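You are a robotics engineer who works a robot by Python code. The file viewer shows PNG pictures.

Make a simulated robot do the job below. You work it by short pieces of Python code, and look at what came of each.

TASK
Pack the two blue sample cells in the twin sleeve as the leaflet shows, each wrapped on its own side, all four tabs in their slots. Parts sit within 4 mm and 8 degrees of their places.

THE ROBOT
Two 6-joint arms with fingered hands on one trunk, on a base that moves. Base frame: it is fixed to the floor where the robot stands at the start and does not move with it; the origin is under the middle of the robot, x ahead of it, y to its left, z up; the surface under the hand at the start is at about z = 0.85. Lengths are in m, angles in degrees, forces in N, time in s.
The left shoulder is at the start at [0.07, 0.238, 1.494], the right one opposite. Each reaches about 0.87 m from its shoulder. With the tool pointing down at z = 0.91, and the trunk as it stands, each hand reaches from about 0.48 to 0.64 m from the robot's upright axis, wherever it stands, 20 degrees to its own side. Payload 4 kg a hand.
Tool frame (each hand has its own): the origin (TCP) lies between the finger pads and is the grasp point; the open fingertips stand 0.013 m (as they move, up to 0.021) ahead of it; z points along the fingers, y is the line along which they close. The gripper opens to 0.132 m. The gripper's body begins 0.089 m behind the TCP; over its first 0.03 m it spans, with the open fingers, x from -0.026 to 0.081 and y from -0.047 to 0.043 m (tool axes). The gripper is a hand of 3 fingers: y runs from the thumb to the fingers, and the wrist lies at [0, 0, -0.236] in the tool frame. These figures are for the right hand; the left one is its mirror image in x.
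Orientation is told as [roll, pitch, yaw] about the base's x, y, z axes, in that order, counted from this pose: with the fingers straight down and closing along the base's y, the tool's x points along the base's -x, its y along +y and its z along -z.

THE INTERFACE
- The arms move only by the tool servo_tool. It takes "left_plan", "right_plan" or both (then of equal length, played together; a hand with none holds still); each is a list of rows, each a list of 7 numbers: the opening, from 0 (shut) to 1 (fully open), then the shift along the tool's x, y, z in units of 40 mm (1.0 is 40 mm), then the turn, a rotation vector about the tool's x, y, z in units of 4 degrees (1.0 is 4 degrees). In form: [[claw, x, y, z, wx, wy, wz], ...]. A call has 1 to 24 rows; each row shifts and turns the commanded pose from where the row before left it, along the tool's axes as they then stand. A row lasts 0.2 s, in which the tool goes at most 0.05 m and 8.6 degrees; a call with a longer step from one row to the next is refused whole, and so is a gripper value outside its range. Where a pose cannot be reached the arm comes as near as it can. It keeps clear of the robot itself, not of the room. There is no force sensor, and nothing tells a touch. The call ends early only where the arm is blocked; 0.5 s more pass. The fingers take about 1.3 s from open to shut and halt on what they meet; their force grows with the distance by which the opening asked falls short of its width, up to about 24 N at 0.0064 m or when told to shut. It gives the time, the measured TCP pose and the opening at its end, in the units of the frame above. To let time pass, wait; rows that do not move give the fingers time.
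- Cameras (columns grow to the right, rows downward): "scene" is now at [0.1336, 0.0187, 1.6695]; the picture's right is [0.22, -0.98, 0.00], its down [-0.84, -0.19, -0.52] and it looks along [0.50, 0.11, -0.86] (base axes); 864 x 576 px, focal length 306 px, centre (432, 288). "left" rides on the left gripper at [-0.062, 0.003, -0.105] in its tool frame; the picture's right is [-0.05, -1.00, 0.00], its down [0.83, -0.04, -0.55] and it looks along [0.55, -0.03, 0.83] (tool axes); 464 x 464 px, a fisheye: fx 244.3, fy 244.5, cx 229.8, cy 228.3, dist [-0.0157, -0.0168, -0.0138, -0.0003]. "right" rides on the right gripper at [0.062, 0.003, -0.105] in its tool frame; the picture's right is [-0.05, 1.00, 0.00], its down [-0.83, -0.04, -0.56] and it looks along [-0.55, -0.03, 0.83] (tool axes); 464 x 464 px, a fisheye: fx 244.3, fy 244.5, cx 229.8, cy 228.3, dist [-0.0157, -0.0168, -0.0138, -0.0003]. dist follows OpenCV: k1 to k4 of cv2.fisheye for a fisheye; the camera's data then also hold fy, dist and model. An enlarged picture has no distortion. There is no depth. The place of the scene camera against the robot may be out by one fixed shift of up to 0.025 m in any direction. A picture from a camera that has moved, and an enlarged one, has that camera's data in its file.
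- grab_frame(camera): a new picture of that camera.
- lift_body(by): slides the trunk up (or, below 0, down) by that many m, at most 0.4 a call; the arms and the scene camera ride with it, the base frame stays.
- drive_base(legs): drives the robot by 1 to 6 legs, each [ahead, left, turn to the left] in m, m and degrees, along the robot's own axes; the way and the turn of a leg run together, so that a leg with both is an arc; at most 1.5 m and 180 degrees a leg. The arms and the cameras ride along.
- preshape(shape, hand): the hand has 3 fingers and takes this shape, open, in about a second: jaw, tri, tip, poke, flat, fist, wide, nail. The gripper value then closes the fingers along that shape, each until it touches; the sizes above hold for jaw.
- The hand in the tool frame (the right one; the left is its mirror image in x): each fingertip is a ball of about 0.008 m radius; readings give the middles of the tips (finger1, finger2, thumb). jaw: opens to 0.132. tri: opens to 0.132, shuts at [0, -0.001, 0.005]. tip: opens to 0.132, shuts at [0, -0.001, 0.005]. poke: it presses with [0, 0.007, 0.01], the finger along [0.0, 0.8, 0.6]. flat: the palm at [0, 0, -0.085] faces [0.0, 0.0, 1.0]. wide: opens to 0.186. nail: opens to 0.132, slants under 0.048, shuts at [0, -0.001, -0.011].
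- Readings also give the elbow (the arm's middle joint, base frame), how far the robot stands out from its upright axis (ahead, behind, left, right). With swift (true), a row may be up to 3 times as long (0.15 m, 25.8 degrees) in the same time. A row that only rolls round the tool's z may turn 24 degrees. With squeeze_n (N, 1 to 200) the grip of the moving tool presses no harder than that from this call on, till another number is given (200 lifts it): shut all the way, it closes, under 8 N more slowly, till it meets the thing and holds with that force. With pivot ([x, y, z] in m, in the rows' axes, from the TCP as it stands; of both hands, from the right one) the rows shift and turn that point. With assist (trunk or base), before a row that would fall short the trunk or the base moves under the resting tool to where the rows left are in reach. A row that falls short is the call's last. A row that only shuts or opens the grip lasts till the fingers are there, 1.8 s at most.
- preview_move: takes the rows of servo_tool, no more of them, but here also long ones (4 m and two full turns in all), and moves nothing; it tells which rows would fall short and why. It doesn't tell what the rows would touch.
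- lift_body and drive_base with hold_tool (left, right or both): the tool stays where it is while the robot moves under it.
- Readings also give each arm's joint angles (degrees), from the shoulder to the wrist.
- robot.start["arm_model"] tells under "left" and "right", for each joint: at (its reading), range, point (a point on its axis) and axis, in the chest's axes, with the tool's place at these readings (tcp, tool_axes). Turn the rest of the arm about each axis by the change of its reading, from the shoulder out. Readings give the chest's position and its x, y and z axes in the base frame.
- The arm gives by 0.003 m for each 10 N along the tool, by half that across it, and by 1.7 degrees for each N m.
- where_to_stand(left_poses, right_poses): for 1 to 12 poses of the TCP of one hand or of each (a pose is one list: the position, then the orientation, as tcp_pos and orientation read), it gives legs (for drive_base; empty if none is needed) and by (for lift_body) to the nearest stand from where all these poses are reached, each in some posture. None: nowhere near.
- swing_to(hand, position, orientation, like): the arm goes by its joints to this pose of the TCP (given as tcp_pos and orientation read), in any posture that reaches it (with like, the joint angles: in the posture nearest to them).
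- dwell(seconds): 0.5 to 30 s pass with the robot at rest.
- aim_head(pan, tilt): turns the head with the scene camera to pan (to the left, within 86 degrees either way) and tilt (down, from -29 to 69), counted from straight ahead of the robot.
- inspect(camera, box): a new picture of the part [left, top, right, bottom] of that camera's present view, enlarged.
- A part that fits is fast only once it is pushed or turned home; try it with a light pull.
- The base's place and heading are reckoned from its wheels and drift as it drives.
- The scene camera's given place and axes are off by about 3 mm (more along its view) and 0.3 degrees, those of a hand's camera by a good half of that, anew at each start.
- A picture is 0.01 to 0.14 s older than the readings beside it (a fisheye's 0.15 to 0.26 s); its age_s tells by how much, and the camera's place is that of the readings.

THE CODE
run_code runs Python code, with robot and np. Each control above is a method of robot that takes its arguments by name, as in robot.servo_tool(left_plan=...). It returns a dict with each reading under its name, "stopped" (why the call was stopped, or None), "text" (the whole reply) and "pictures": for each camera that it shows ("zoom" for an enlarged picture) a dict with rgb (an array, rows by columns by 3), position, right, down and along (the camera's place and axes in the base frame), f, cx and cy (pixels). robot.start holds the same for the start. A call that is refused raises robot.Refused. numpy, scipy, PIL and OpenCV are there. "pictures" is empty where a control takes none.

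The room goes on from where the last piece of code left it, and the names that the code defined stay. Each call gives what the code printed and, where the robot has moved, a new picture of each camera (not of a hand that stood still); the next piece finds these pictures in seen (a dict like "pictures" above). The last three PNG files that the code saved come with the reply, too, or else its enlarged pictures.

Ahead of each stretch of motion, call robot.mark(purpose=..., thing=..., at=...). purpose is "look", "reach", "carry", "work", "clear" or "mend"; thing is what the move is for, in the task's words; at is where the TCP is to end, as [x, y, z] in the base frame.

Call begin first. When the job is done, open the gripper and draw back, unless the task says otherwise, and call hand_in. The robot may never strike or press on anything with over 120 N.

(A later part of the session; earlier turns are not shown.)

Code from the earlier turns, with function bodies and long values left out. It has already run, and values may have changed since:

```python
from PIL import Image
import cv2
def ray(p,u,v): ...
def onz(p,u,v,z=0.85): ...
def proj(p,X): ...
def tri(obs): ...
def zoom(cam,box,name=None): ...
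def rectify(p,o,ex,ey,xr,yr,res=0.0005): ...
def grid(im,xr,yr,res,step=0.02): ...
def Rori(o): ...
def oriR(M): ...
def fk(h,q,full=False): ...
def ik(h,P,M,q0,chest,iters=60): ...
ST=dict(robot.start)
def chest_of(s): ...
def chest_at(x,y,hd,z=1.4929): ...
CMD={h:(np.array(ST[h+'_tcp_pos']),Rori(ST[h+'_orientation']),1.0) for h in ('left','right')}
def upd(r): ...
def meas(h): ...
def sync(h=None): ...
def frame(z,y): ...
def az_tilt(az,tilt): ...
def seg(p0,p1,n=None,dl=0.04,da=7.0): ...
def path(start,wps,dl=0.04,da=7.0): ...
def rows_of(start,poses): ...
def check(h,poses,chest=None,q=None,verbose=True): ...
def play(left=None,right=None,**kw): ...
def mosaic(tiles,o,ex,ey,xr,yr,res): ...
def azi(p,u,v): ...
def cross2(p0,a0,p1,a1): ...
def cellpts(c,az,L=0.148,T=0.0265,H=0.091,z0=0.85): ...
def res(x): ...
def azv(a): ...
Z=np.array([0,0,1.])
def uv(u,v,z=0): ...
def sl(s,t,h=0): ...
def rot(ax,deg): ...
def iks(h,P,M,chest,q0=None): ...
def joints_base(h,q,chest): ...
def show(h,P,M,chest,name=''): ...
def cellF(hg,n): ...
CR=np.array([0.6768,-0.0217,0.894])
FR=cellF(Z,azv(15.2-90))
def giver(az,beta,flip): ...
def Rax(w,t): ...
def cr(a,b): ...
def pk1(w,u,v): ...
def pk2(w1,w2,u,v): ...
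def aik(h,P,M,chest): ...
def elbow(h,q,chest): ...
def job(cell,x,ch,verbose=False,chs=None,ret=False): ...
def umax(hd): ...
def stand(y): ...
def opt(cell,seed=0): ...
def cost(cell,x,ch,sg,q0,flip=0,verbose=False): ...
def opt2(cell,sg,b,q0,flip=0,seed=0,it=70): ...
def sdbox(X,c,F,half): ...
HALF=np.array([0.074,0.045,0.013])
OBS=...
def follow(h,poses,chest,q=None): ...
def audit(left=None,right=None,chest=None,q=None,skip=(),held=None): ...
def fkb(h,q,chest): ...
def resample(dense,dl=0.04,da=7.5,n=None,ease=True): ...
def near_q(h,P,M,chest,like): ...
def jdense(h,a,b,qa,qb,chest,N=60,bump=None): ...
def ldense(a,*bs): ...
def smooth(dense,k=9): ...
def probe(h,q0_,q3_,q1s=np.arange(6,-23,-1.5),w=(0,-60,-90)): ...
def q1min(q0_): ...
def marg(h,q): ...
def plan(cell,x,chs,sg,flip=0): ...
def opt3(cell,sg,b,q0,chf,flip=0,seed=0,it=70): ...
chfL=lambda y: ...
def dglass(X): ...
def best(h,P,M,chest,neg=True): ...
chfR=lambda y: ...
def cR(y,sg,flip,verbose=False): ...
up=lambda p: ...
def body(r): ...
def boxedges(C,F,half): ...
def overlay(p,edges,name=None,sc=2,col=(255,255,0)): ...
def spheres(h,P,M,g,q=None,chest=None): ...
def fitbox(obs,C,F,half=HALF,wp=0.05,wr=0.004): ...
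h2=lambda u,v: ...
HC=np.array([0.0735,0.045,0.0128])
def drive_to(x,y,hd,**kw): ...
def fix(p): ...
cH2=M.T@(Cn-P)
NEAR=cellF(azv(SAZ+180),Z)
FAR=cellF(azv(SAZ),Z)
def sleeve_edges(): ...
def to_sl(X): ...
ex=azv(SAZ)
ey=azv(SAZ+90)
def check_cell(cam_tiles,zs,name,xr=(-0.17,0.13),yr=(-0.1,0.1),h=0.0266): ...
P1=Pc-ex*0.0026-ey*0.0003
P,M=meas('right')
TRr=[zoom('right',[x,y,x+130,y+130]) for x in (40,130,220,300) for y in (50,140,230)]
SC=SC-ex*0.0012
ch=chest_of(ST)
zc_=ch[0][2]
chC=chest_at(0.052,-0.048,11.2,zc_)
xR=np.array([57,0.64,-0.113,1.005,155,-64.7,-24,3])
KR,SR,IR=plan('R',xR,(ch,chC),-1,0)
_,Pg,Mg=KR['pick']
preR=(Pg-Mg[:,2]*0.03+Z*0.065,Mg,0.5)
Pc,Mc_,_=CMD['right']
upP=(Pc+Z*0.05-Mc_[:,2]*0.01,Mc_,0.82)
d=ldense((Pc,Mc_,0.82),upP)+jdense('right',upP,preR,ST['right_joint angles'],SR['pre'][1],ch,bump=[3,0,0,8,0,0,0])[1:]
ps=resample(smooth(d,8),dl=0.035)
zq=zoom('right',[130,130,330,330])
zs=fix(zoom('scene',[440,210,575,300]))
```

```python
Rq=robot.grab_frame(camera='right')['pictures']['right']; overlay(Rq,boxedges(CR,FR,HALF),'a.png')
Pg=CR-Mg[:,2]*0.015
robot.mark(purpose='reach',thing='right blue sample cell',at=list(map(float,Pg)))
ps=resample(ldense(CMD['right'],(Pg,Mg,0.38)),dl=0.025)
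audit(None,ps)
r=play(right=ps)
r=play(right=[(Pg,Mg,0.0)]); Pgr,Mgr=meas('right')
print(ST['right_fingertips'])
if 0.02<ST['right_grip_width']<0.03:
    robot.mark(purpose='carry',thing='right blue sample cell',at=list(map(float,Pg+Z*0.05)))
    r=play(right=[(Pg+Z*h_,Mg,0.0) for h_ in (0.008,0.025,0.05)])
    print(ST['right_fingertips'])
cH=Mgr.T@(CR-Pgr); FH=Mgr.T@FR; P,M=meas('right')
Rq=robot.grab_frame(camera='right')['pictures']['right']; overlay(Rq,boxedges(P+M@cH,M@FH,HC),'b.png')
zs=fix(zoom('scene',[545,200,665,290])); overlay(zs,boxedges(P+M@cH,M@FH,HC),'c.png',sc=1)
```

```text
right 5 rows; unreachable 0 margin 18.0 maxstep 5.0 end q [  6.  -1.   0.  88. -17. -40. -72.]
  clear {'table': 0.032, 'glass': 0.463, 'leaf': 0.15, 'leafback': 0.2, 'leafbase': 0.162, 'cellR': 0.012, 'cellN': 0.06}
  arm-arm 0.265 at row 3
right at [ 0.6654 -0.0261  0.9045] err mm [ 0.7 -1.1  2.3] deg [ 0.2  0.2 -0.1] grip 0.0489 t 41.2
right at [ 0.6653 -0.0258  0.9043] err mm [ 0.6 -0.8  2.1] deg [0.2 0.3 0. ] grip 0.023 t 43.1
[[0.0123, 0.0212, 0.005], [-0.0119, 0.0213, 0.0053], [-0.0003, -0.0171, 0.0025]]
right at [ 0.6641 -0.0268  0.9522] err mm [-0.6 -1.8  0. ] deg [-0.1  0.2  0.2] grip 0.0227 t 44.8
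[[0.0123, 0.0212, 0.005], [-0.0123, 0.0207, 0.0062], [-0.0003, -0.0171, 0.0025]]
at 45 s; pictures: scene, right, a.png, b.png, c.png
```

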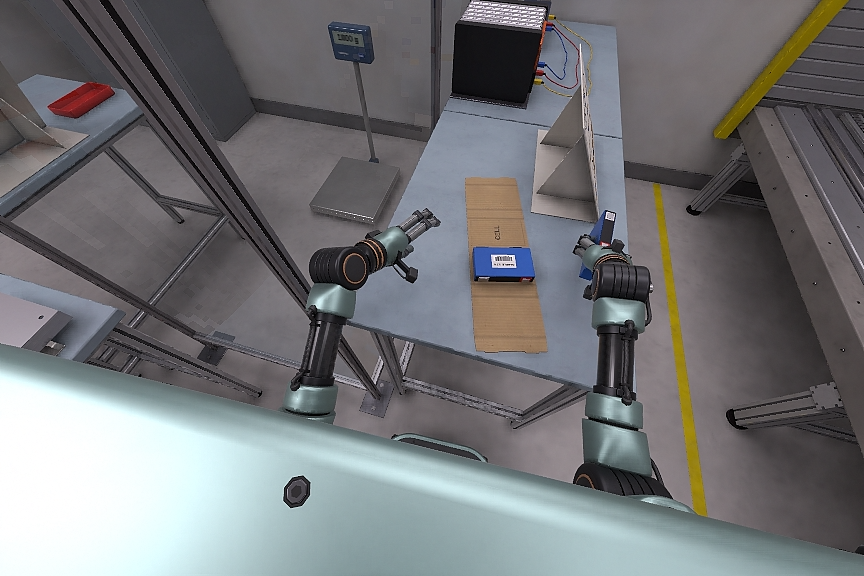

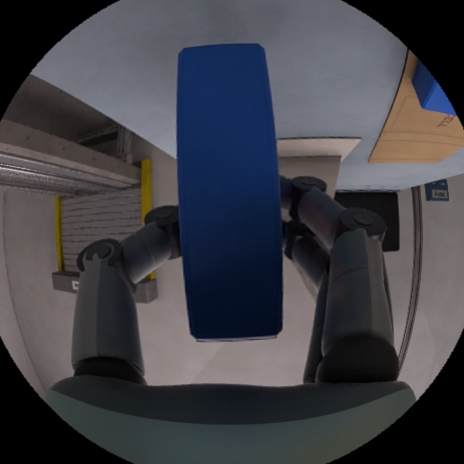

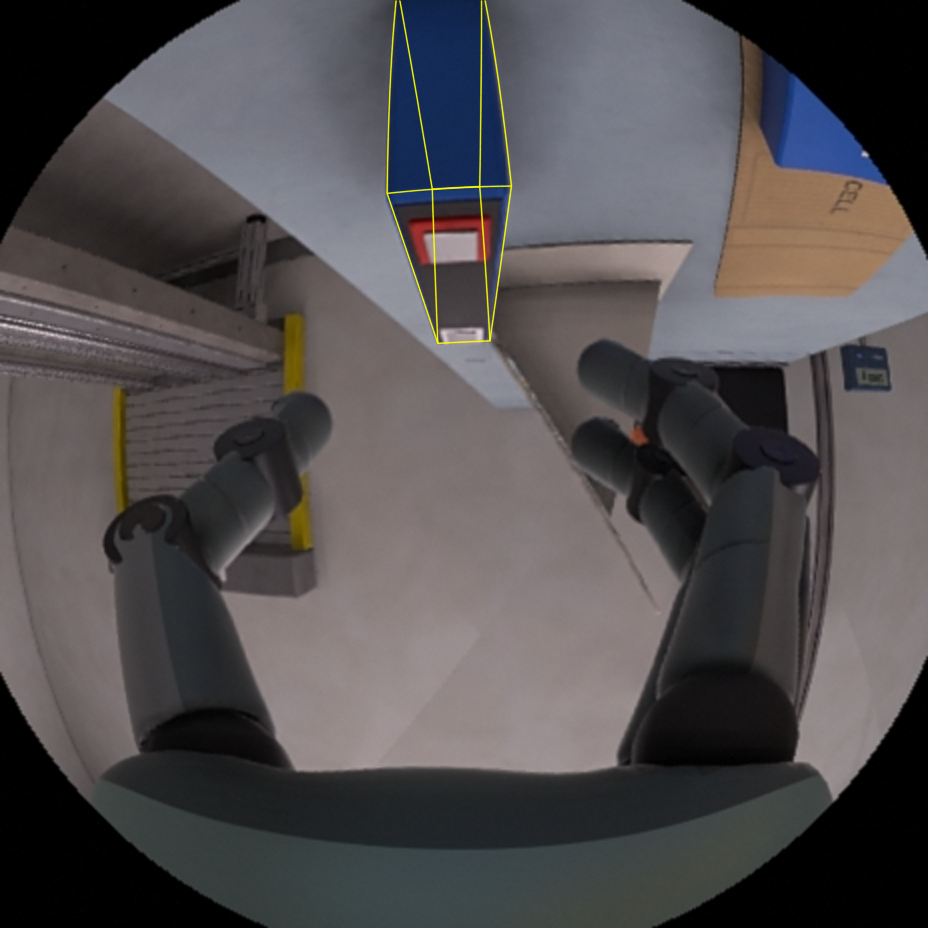

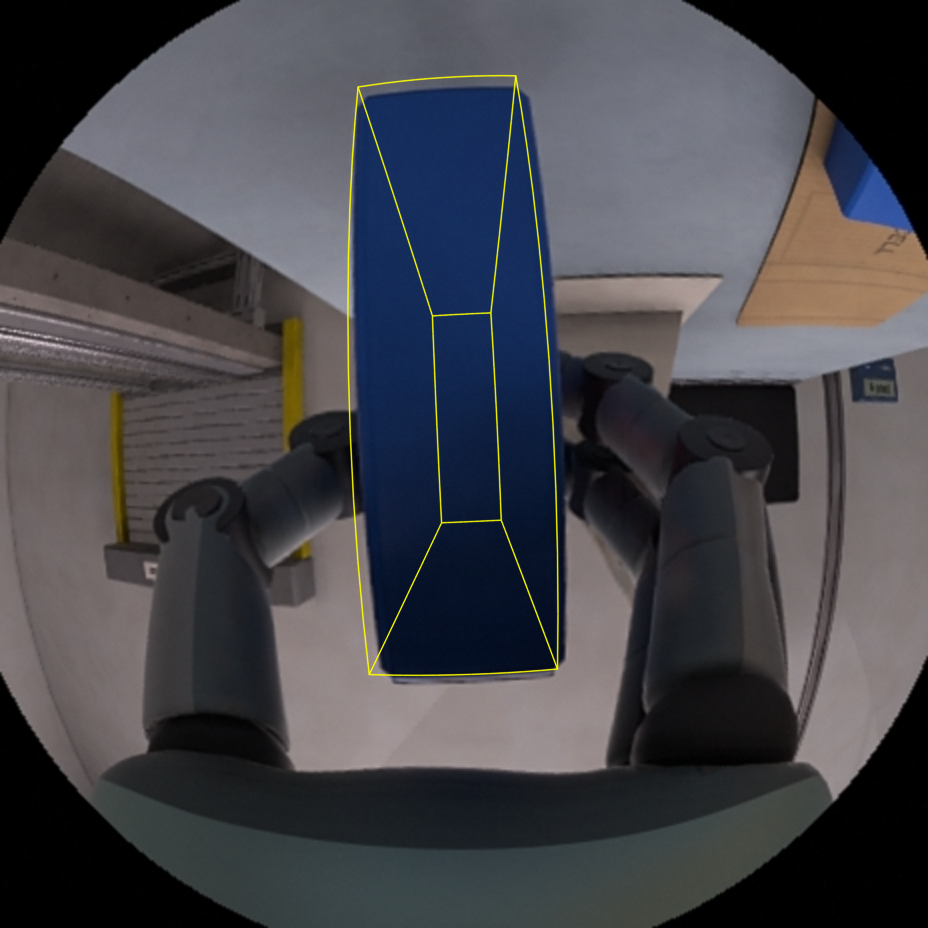

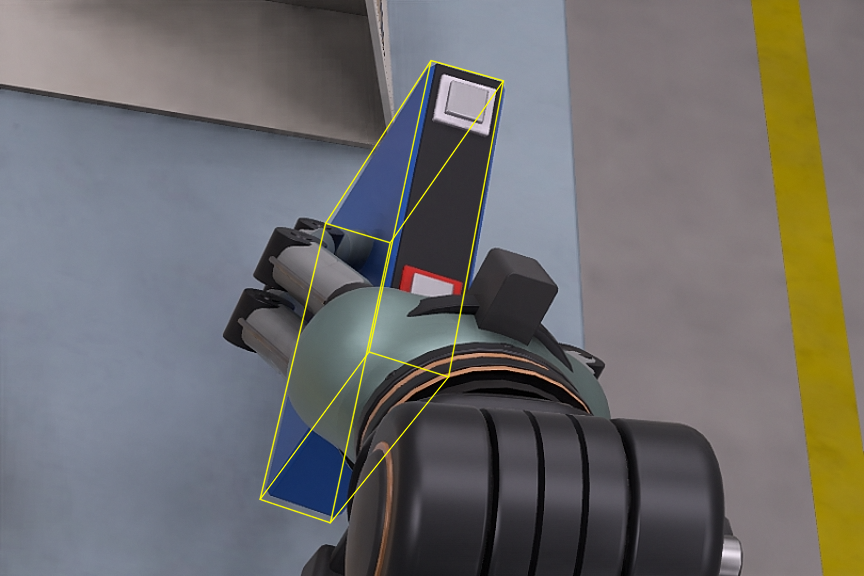

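```python
print(FR[:,0],azv(15.2))
Cn,Fn=fitbox([(Rq,h2(360,95),(-1,-1,1)),(Rq,h2(529,88),(-1,-1,-1)),(Rq,h2(381,675),(-1,1,1)),(Rq,h2(566,670),(-1,1,-1))],P+M@cH,M@FH,HC,wp=0.3,wr=0.01)
cH=M.T@(Cn-P); FH=M.T@Fn; print(cH,FH)
ch=chest_of(ST); C2,F2=IR['C2'],IR['F2']
M2=F2@FH.T; P2=C2-M2@cH
print(best('right',P2,M2,ch))
dr_=jdense('right',CMD['right'],(P2,M2,0.0),ST['right_joint angles'],SR['give'][1],ch,bump=[0,0,0,8,0,0,0])
_,Pt,Mt=KR['take']; preT=(Pt-Mt[:,2]*0.075,Mt,0.88); print(best('left',preT[0],Mt,ch))
dl_=jdense('left',CMD['left'],preT,ST['left_joint angles'],SR['tpre'][1],ch)
n=max(len(resample(dl_,da=7.5)),len(resample(dr_,da=7))); pl_=resample(dl_,n=n); pr_=resample(dr_,n=n)
OBS.pop('cellR',None)
audit(pl_,pr_,held=('right',cH,FH))
tk=seg(pl_[-1],(Pt,Mt,0.7),n=3); audit(tk,[pr_[-1]],q={'left':SR['tpre'][1],'right':SR['give'][1]})
print(robot.preview_move(left_plan=rows_of(CMD['left'],pl_+tk),right_plan=rows_of(CMD['right'],pr_+[pr_[-1]]*3))['text'])
```

```text
[ 0.965   0.2622 -0.    ] [0.965  0.2622 0.    ]
fit shift mm [1.6 0.6 0.2] turn [-0.4  1.2 -1. ] res [0.9 0.9 0.5 0.4]
[0.0009 0.001  0.0172] [[-0.5284 -0.849   0.0042]
 [-0.0171  0.0057 -0.9998]
 [ 0.8488 -0.5284 -0.0175]]
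(np.float64(7.251559719070148), array([  7.797 ,  -6.7828,   0.    ,  81.4413,  86.1225, -20.2152,
        19.7692]))
(np.float64(22.56988327470244), array([ 35.0379,  -6.3951,   0.    ,  63.5243,  59.0298, -72.6591,
       -40.866 ]))
left 30 rows; unreachable 0 margin 10.1 maxstep 2.0 end q [ 35.  -6.   0.  64.  59. -73. -41.]
  clear {'table': 0.068, 'glass': 0.027, 'leaf': 0.163, 'leafback': 0.188, 'leafbase': 0.252, 'cellN': 0.053}
  held {'table': np.float64(0.045), 'glass': np.float64(0.333), 'leaf': np.float64(0.064), 'leafback': np.float64(0.112), 'leafbase': np.float64(0.096), 'cellN': np.float64(0.056)}
right 30 rows; unreachable 0 margin 7.3 maxstep 4.0 end q [  8.  -7.   0.  81.  86. -20.  20.]
  clear {'table': 0.085, 'glass': 0.355, 'leaf': 0.136, 'leafback': 0.184, 'leafbase': 0.187, 'cellN': 0.063}
  arm-arm 0.051 at row 29
  held-other 0.042
left 3 rows; unreachable 0 margin 12.8 maxstep 8.0 end q [ 44. -12.   0.  43.  59. -62. -50.]
  clear {'table': 0.108, 'glass': 0.069, 'leaf': 0.119, 'leafback': 0.142, 'leafbase': 0.199, 'cellN': 0.078}
right 3 rows; unreachable 0 margin 7.3 maxstep 0.0 end q [  8.  -7.   0.  81.  86. -20.  20.]
  clear {'table': 0.085, 'glass': 0.359, 'leaf': 0.15, 'leafback': 0.184, 'leafbase': 0.193, 'cellN': 0.063}
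  arm-arm 0.024 at row 2
Traceback (most recent call last):
  File "code53", line 15, in <module>
    print(robot.preview_move(left_plan=rows_of(CMD['left'],pl_+tk),right_plan=rows_of(CMD['right'],pr_+[pr_[-1]]*3))['text'])
          ~~~~~~~~~~~~~~~~~~^^^^^^^^^^^^^^^^^^^^^^^^^^^^^^^^^^^^^^^^^^^^^^^^^^^^^^^^^^^^^^^^^^^^^^^^^^^^^^^^^^^^^^^^
Refused: the rows must be a list of 1 to 24 entries
at 45 s; pictures: none, as the robot has not moved
```

```python
t_=robot.preview_move(left_plan=rows_of(CMD['left'],pl_[1::2]+tk),right_plan=rows_of(CMD['right'],pr_[1::2]+[pr_[-1]]*3))['text']; print(t_)
if t_.startswith('every row'):
    pl_=resample(dl_,n=27); pr_=resample(dr_,n=27)
    print(np.abs(np.linalg.norm(np.array(rows_of(CMD['right'],pr_))[:,4:],axis=1)*4).max())
    robot.mark(purpose='carry',thing='right blue sample cell',at=list(map(float,P2)))
    r=play(left=pl_,right=pr_)
    P,M=meas('right'); print(ST['right_fingertips'],ST['left_joint angles'],ST['right_joint angles'])
    Lq=robot.grab_frame(camera='left')['pictures']['left']; overlay(Lq,boxedges(P+M@cH,M@FH,HC),'a.png')
    Rq=robot.grab_frame(camera='right')['pictures']['right']; overlay(Rq,boxedges(P+M@cH,M@FH,HC),'b.png')
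    c=proj(fix(robot.grab_frame(camera='scene')['pictures']['scene']),P+M@cH)[0]
    zs=fix(zoom('scene',[c[0]-60,c[1]-45,c[0]+60,c[1]+45])); overlay(zs,boxedges(P+M@cH,M@FH,HC),'c.png',sc=1)
```

```text
every row is in reach
left fingertips at the last pose, as now bent (base frame): [[0.65, 0.149, 1.051], [0.661, 0.166, 1.038], [0.598, 0.142, 0.97]]
right fingertips at the last pose, as now bent (base frame): [[0.643, 0.121, 1.009], [0.637, 0.128, 0.987], [0.612, 0.146, 1.012]]
7.58050975515555
left at [0.5731 0.2001 1.0372] err mm [-1.5 -1.7  0.4] deg [ 0.2 -0.1  0.1] grip 0.1154 t 52.1
right at [0.6224 0.1343 1.0058] err mm [1.5 0.1 1.3] deg [-0.   0.1 -0.2] grip 0.0225 t 52.1
[[0.0119, 0.0211, 0.005], [-0.011, 0.0197, 0.0059], [-0.0004, -0.0167, 0.003]] [33.5, -6.9, 0.0, 66.7, 57.9, -73.3, -39.5] [7.0, -6.9, 0.0, 83.3, 83.8, -20.2, 22.2]
at 52 s; pictures: scene, right, left, a.png, b.png, c.png
```

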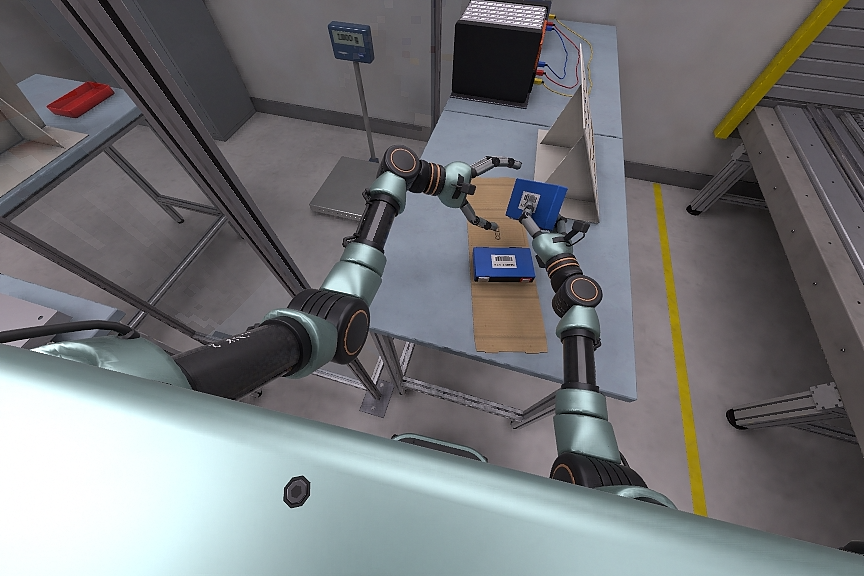

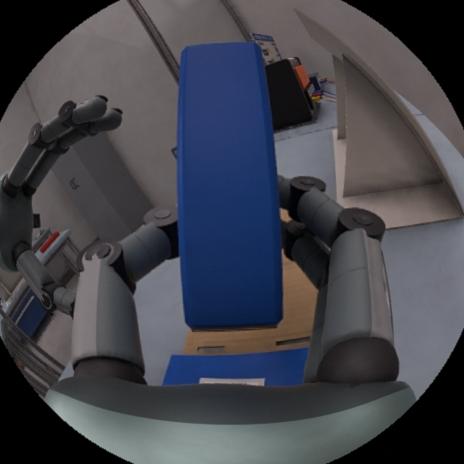

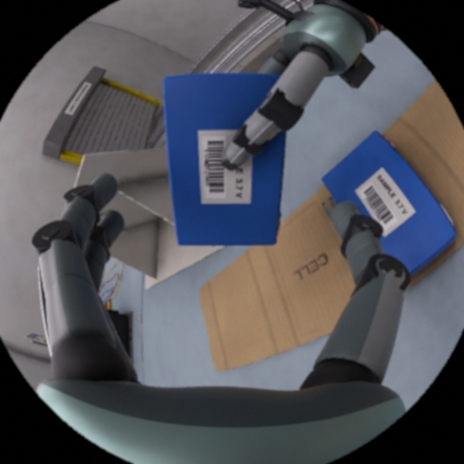

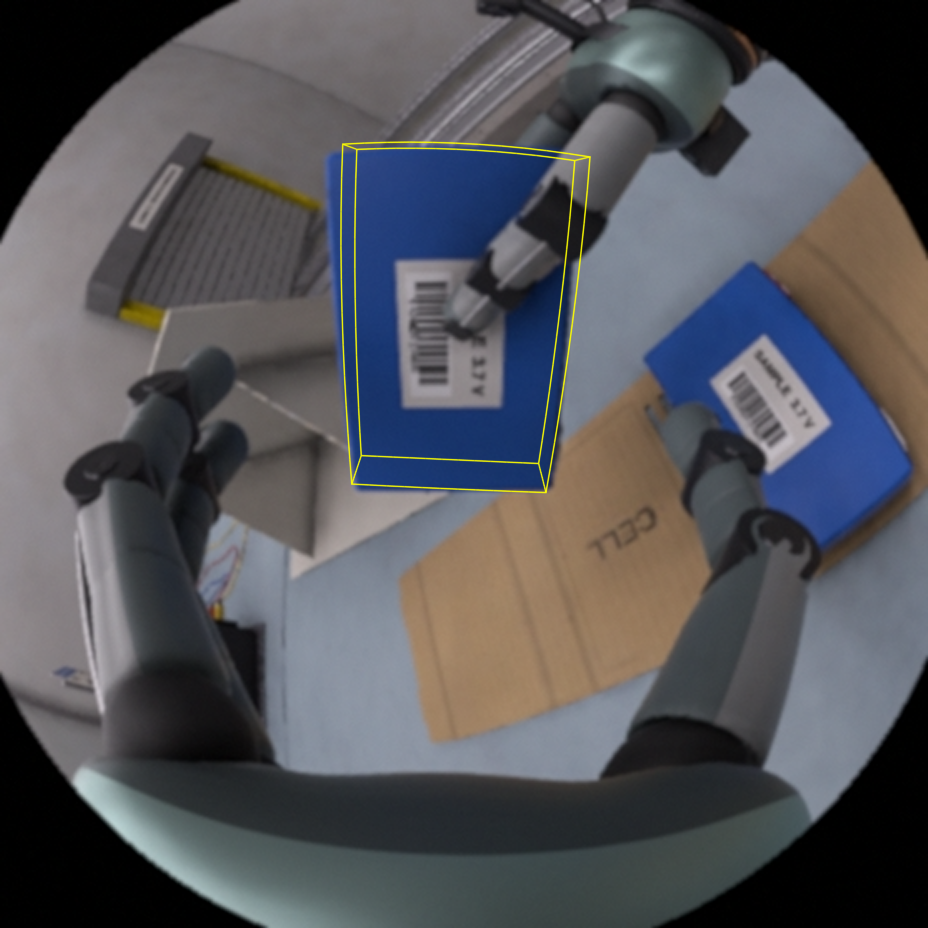

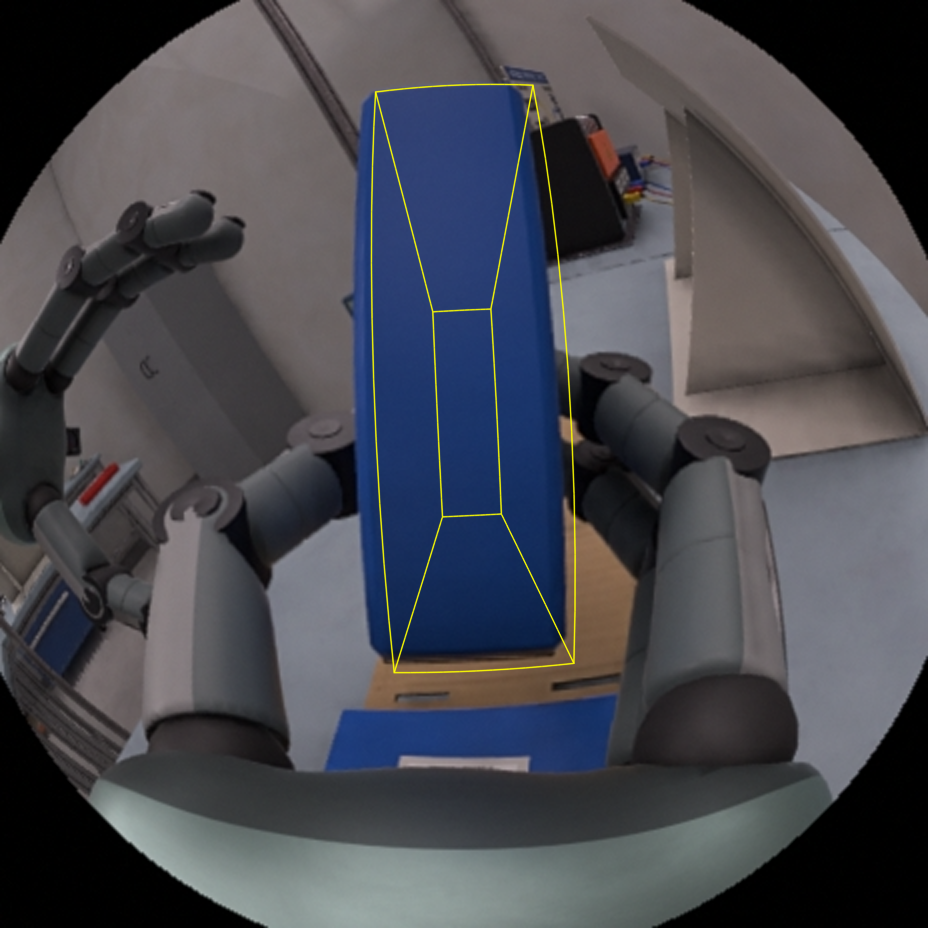

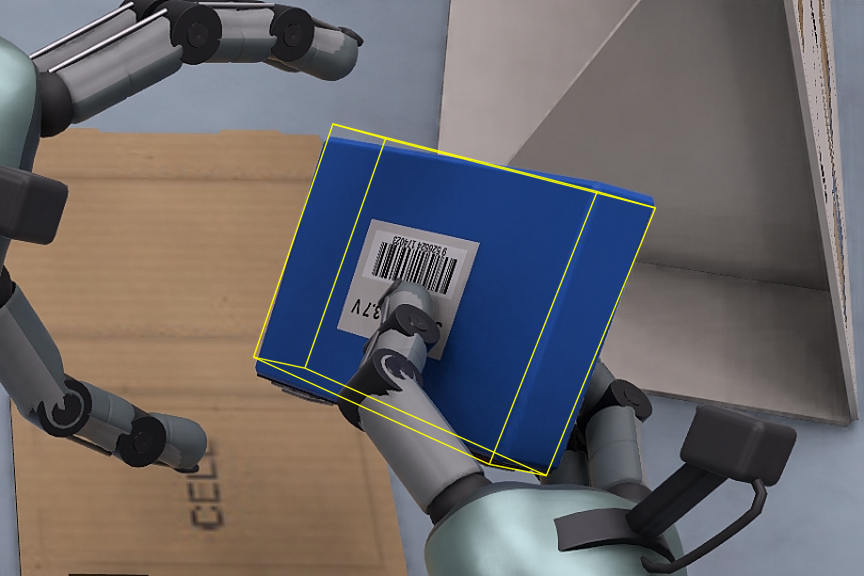

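```python
obs=[(Lq,h2(326,152),(-1,-1,1)),(Lq,h2(354,489),(1,-1,1)),(Lq,h2(553,490),(1,1,1)),
 (Rq,h2(362,95),(-1,-1,1)),(Rq,h2(523,86),(-1,-1,-1)),(Rq,h2(371,659),(-1,1,1)),(Rq,h2(567,650),(-1,1,-1)),
 (zs,(330,136),(1,-1,1)),(zs,(598,181),(-1,-1,1)),(zs,(654,200),(-1,-1,-1)),(zs,(254,368),(1,1,1))]
Cn,Fn=fitbox(obs,P+M@cH,M@FH,HC,wp=0.1,wr=0.003)
Mt=Fn@IR['Mc']; Pt=Cn+Fn[:,2]*0.0005-Mt[:,2]*0.005
print(Pt,best('left',Pt,Mt,chest_of(ST)))
ps=resample(ldense(CMD['left'],(Pt,Mt,0.82)),dl=0.022)
audit(ps,None)
t_=robot.preview_move(left_plan=rows_of(CMD['left'],ps+[(Pt,Mt,0.66)]))['text']; print(t_)
if t_.startswith('every row'):
    robot.mark(purpose='reach',thing='right blue sample cell, from the right hand',at=list(map(float,Pt)))
    r=play(left=ps)
    P,M=meas('left'); print([((P+M@np.array(t)-Cn)@Fn*1000).round(1) for t in ST['left_fingertips']])
    zs=fix(zoom('scene',[c[0]-70,c[1]-45,c[0]+50,c[1]+45],'a.png'))
    Rq=robot.grab_frame(camera='right')['pictures']['right']; Image.fromarray(cv2.resize(Rq['rgb'],None,fx=2,fy=2,interpolation=cv2.INTER_CUBIC)).save('b.png')
    Lq=robot.grab_frame(camera='left')['pictures']['left']; overlay(Lq,boxedges(Cn,Fn,HC),'c.png')
```

```text
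fit shift mm [-0.4  0.4  0. ] turn [-2.   1.8  0. ] res [2.7 2.6 0.5 1.9 1.1 0.6 0.7 1.6 1.7 1.3 1. ]
[0.6308 0.1501 1.0083] (np.float64(12.091305484912185), array([ 46.505 , -12.3286,   0.    ,  37.2733,  60.2797, -61.7598,
       -49.6355]))
left 5 rows; unreachable 0 margin 12.1 maxstep 8.0 end q [ 47. -12.   0.  37.  60. -62. -50.]
  clear {'table': 0.102, 'glass': 0.057, 'leaf': 0.107, 'leafback': 0.131, 'leafbase': 0.198, 'cellN': 0.072}
  arm-arm 0.028 at row 4
every row is in reach
left fingertips at the last pose, as now bent (base frame): [[0.669, 0.15, 1.063], [0.679, 0.167, 1.051], [0.591, 0.133, 0.955]]
left at [0.6293 0.1493 1.008 ] err mm [-1.5 -0.8 -0.3] deg [ 0.2  0.2 -0. ] grip 0.1068 t 54.1
[array([-13.5, -60.8,   0.1]), array([ 10.6, -59.8,   0.3]), array([-0.8, 64.9,  1.8])]
at 54 s; pictures: scene, left, a.png, b.png, c.png
```

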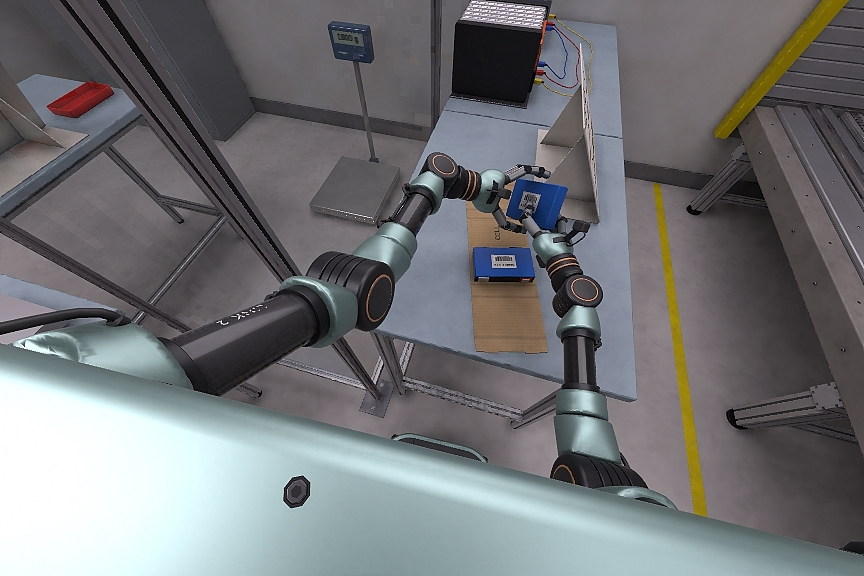

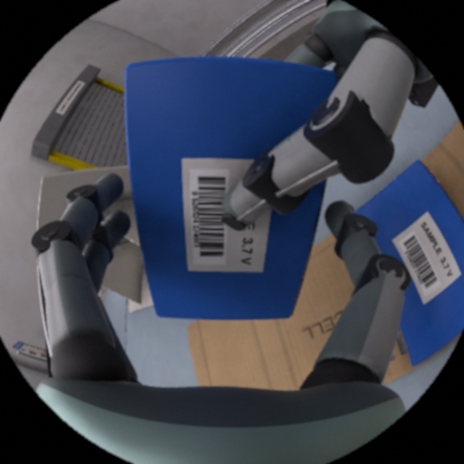

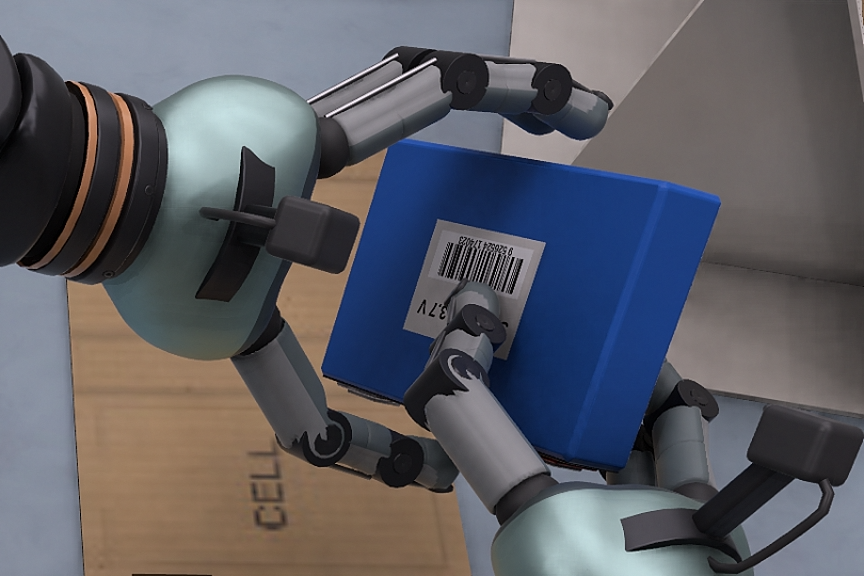

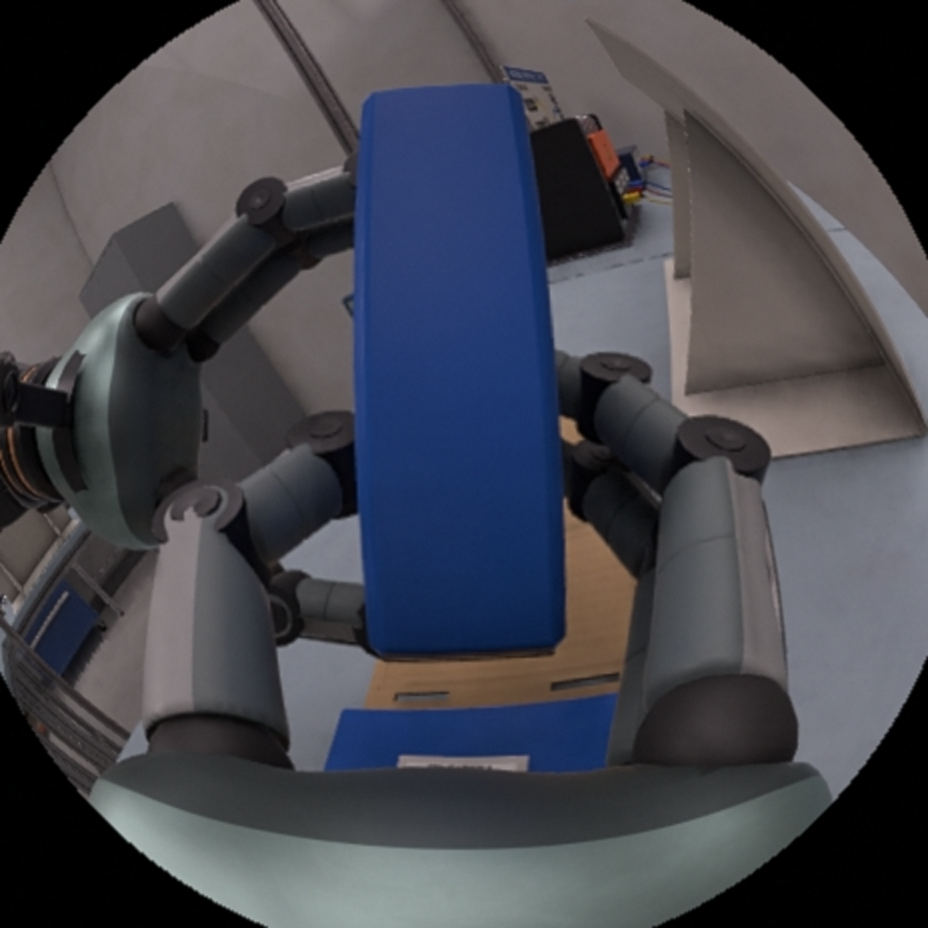

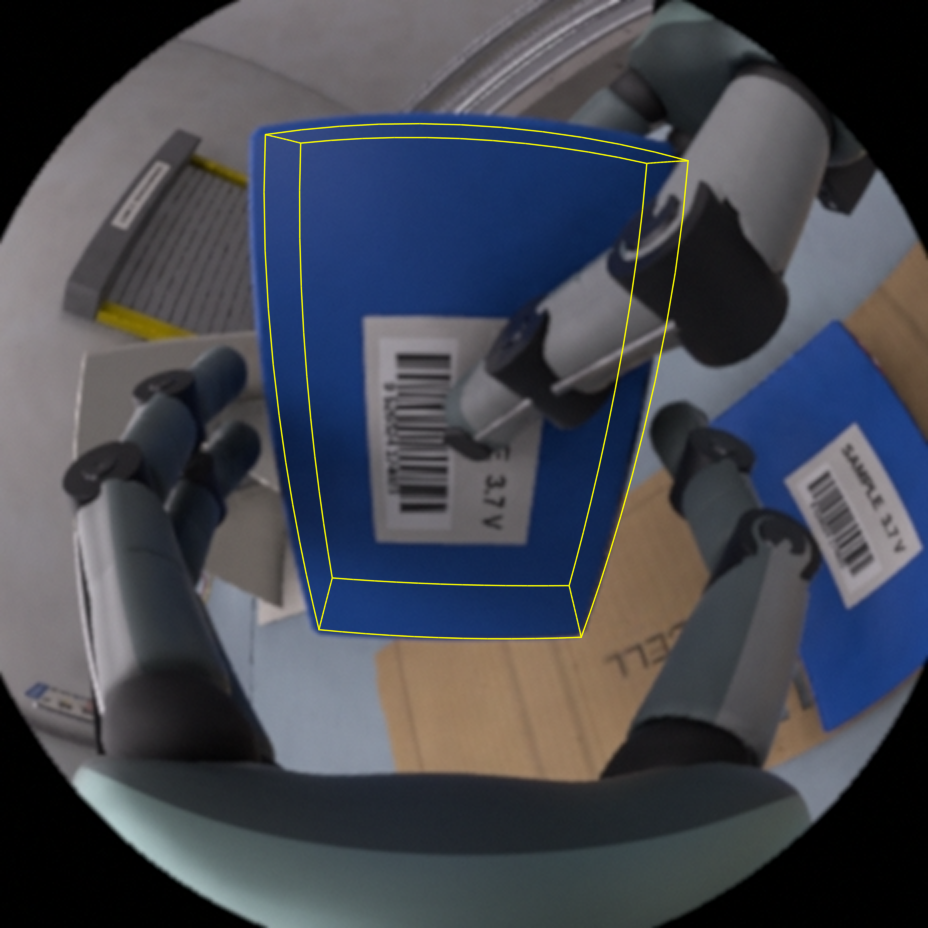

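```python
obs2=[(Lq,h2(251,127),(-1,-1,1)),(Lq,h2(313,633),(1,-1,1)),(Lq,h2(584,638),(1,1,1)),
 (Lq,h2(363,317),(-30/73.5,-20/45,1.04)),(Lq,h2(377,544),(30/73.5,-20/45,1.04)),(Lq,h2(526,545),(30/73.5,20/45,1.04))]
Cn2,Fn2=fitbox(obs2,Cn,Fn,HC,wp=0.1,wr=0.003)
tp=np.array([((P+M@np.array(t)-Cn2)@Fn2) for t in ST['left_fingertips']]); print(tp*1000)
mid=(tp[:2].mean(0)+tp[2])/2; corr=Fn2@(np.array([0,0,0.0005])-mid); print(corr)
if np.linalg.norm(corr)<0.007:
    Pt2=CMD['left'][0]+corr
    r=play(left=[(Pt2,Mt,0.76)])
    r=play(left=[(Pt2,Mt,0.0)]); Ptl,Mtl=meas('left')
    print(ST['left_fingertips'])
    if 0.081<ST['left_grip_width']<0.095:
        P2c,M2c,_=CMD['right']; back=(P2c-M2c[:,2]*0.11,M2c,0.48)
        robot.mark(purpose='clear',thing='right blue sample cell',at=list(map(float,back[0])))
        r=play(right=[(P2c,M2c,0.48)])
        print(ST['left_fingertips'],ST['left_grip_width'])
        cHL=Mtl.T@(Cn2-Ptl); FHL=Mtl.T@Fn2; P,M=meas('left')
        Lq=robot.grab_frame(camera='left')['pictures']['left']; overlay(Lq,boxedges(P+M@cHL,M@FHL,HC),'a.png')
```

```text
fit shift mm [-2.2  0.7  3.7] turn [-0.5  0.2  0.5] res [0.5 0.4 0.6 0.4 0.7 0.2]
[[-11.9388 -59.0891  -3.5166]
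 [ 12.1119 -58.3957  -3.3165]
 [  2.223   66.4265  -1.3   ]]
[-0.      0.0017  0.0046]
left at [0.6305 0.1514 1.0118] err mm [-0.3 -0.4 -1.2] deg [ 0.3  0.3 -0.1] grip 0.0995 t 54.8
left at [0.6291 0.1497 1.0133] err mm [-1.7 -2.1  0.3] deg [ 0.3  0.3 -0.1] grip 0.0828 t 56.3
[[-0.012, 0.0483, 0.0061], [0.0124, 0.0481, 0.0064], [-0.0001, -0.0532, 0.0053]]
right at [0.6219 0.1349 1.007 ] err mm [1.  0.7 2.5] deg [ 0.2 -0.1 -0.3] grip 0.0619 t 57.9
[[-0.0122, 0.0479, 0.0053], [0.0124, 0.0481, 0.0064], [0.0006, -0.0545, 0.0045]] 0.0826
at 58 s; pictures: scene, right, left, a.png
```

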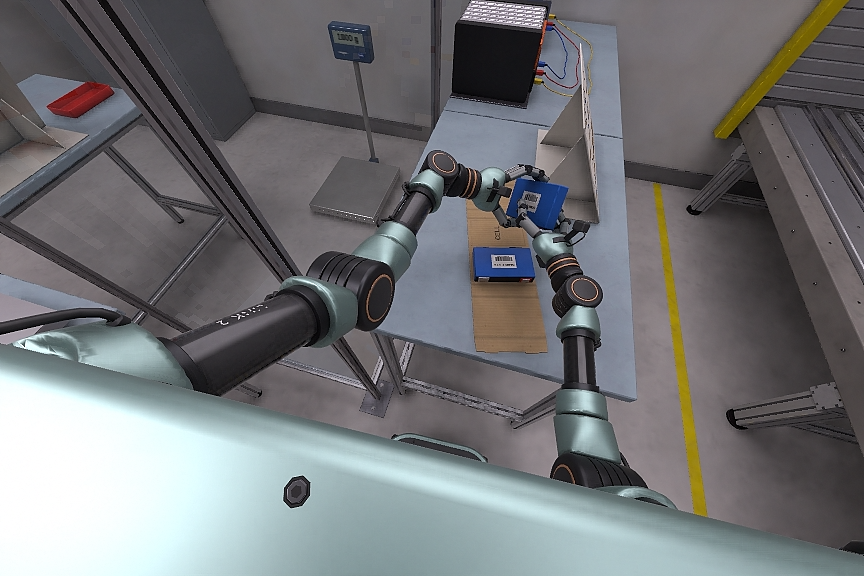

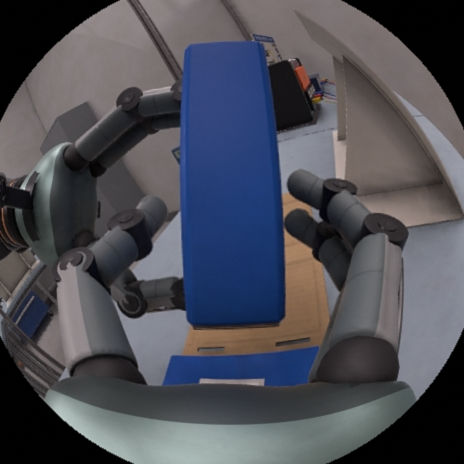

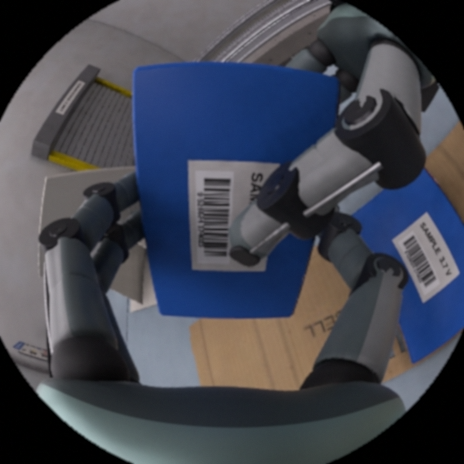

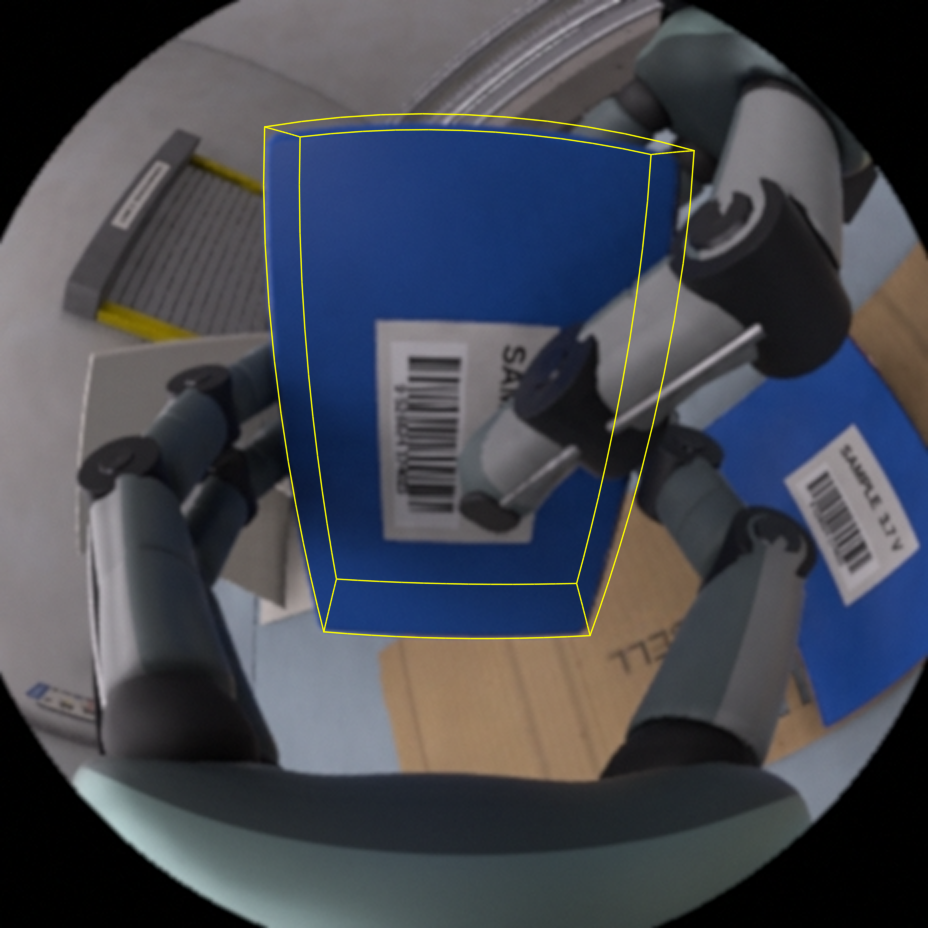

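```python
ch=chest_of(ST); zc_=ch[0][2]
qRrest=np.array([-8,3,0,112,25,-55,0.]); rest=(*fkb('right',qRrest,ch),0.48); print(rest[0])
d=ldense(CMD['right'],back)+jdense('right',back,rest,SR['back'][1],qRrest,ch)[1:]
ps=resample(d,dl=0.035)
audit(None,ps,held=('left',cHL,FHL))
print(robot.preview_move(right_plan=rows_of(CMD['right'],ps))['text'])
S2=(0.046,-0.048,11.0); x0,y0,h0=ST['robot x, y, heading']
for f in (0.33,0.66,1):
    c=chest_at(x0+(S2[0]-x0)*f,y0+(S2[1]-y0)*f,h0+(S2[2]-h0)*f,zc_); print('--',f)
    audit([CMD['left']],[(*fkb('right',qRrest,c),0.48)],c,{'right':qRrest},held=('left',cHL,FHL),skip=('leafbase','leafback'))
Mp=FAR@FHL.T; Pp=sl(0.0595,0,0.0133)-Mp@cHL; print(best('left',Pp,Mp,c),best('left',Pp+Z*0.05,Mp,c))
```

```text
[0.5304 0.0125 0.9324]
  held {'table': np.float64(0.085), 'glass': np.float64(0.332), 'leaf': np.float64(0.121), 'leafback': np.float64(0.119), 'leafbase': np.float64(0.145), 'cellN': np.float64(0.078)}
right 17 rows; unreachable 0 margin 9.3 maxstep 7.0 end q [ -8.   3.   0. 112.  25. -55.   0.]
  clear {'table': 0.044, 'glass': 0.351, 'leaf': 0.144, 'leafback': 0.187, 'leafbase': 0.187, 'cellN': 0.056}
  arm-arm 0.01 at row 0
  held-other 0.016
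every row is in reach
right fingertips at the last pose, as now bent (base frame): [[0.555, 0.029, 0.962], [0.568, 0.01, 0.954], [0.506, 0.009, 0.902]]
-- 0.33
  held {'table': np.float64(0.085), 'glass': np.float64(0.332), 'leaf': np.float64(0.121), 'cellN': np.float64(0.078)}
left 1 rows; unreachable 0 margin 16.7 maxstep 0 end q [ 33.  -8.   0.  62.  58. -67. -39.]
  clear {'table': 0.131, 'glass': 0.082, 'leaf': 0.142, 'cellN': 0.101}
right 1 rows; unreachable 0 margin 32.0 maxstep 0 end q [ -8.   3.   0. 112.  25. -55.   0.]
  clear {'table': 0.046, 'glass': 0.469, 'leaf': 0.224, 'cellN': 0.078}
  arm-arm 0.154 at row 0
  held-other 0.096
-- 0.66
  held {'table': np.float64(0.085), 'glass': np.float64(0.332), 'leaf': np.float64(0.121), 'cellN': np.float64(0.078)}
left 1 rows; unreachable 0 margin 25.3 maxstep 0 end q [ 23.  -2.   0.  78.  59. -68. -32.]
  clear {'table': 0.131, 'glass': 0.073, 'leaf': 0.142, 'cellN': 0.101}
right 1 rows; unreachable 0 margin 32.0 maxstep 0 end q [ -8.   3.   0. 112.  25. -55.   0.]
  clear {'table': 0.046, 'glass': 0.512, 'leaf': 0.22, 'cellN': 0.117}
  arm-arm 0.194 at row 0
  held-other 0.14
-- 1
  held {'table': np.float64(0.085), 'glass': np.float64(0.332), 'leaf': np.float64(0.121), 'cellN': np.float64(0.078)}
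left 1 rows; unreachable 0 margin 42.4 maxstep 0 end q [ 14.   5.   0.  91.  63. -66. -26.]
  clear {'table': 0.131, 'glass': 0.05, 'leaf': 0.142, 'cellN': 0.101}
right 1 rows; unreachable 0 margin 32.0 maxstep 0 end q [ -8.   3.   0. 112.  25. -55.   0.]
  clear {'table': 0.046, 'glass': 0.554, 'leaf': 0.226, 'cellN': 0.161}
  arm-arm 0.238 at row 0
  held-other 0.173
(np.float64(13.287107200499067), array([  46.8957,  -10.3171,    0.    ,   38.9816,   -9.7139,  -87.6504,
       -145.0633])) (np.float64(17.546263925993316), array([  45.7736,  -11.0445,    0.    ,   49.9745,  -10.4348,  -97.4537,
       -146.4245]))
at 58 s; pictures: scene
```

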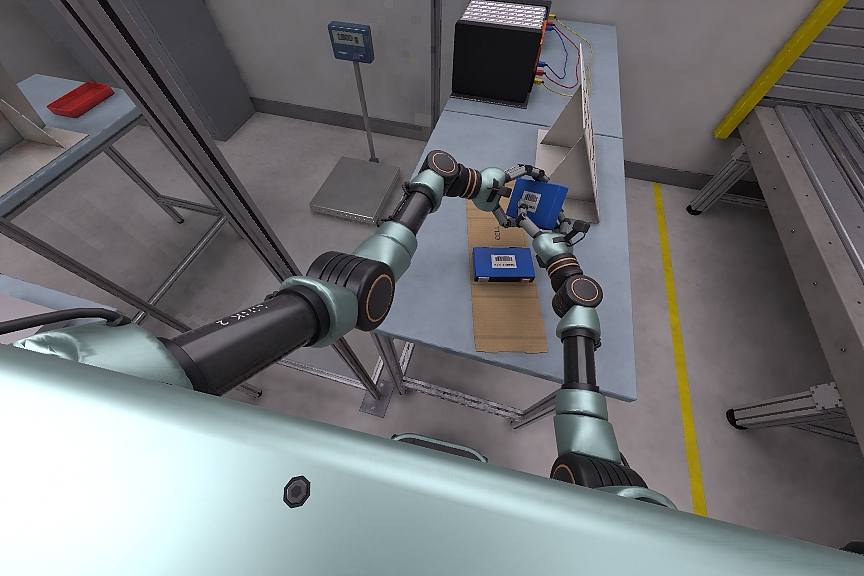

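```python
back=(P2c-M2c[:,2]*0.125,M2c,0.48)
ps=resample(ldense(CMD['right'],back),dl=0.03)
r=play(right=ps)
qb=np.array(ST['right_joint angles'])
c=chest_at(*S2,zc_); audit([CMD['left']],[(*fkb('right',qb,c),0.48)],c,{'right':qb},held=('left',cHL,FHL))
robot.mark(purpose='carry',thing='right blue sample cell',at=list(map(float,Pp)))
gL=CMD['left']
if not r['stopped']: drive_to(*S2,hold_tool='left')
print(gL[0],ST['left_grip_width'],ST['left_fingertips'])
P,M=meas('left')
Lq=robot.grab_frame(camera='left')['pictures']['left']; overlay(Lq,boxedges(P+M@cHL,M@FHL,HC)+sleeve_edges(),'a.png')
```

```text
right at [0.5403 0.0422 1.0058] err mm [3.1 0.9 2. ] deg [ 0.1 -0.1 -0.3] grip 0.062 t 59.6
  held {'table': np.float64(0.085), 'glass': np.float64(0.332), 'leaf': np.float64(0.121), 'leafback': np.float64(0.119), 'leafbase': np.float64(0.145), 'cellN': np.float64(0.078)}
left 1 rows; unreachable 0 margin 42.4 maxstep 0 end q [ 14.   5.   0.  91.  63. -66. -26.]
  clear {'table': 0.131, 'glass': 0.05, 'leaf': 0.142, 'leafback': 0.161, 'leafbase': 0.192, 'cellN': 0.101}
right 1 rows; unreachable 0 margin 27.7 maxstep 0 end q [-13.   0.   0. 105.  89. -21.  24.]
  clear {'table': 0.09, 'glass': 0.544, 'leaf': 0.226, 'leafback': 0.279, 'leafbase': 0.254, 'cellN': 0.181}
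  arm-arm 0.185 at row 0
  held-other 0.127
[0.0485, -0.0466, 11.4] [0.0527, -0.0467, 1.3471] [0.6277, 0.1533, 1.0149] [0.6304, -0.0897, 1.0073]
[0.6308 0.1518 1.013 ] 0.0825 [[-0.0122, 0.0479, 0.0053], [0.0124, 0.0481, 0.0064], [0.0006, -0.0545, 0.0045]]
at 62 s; pictures: scene, right, left, a.png
```

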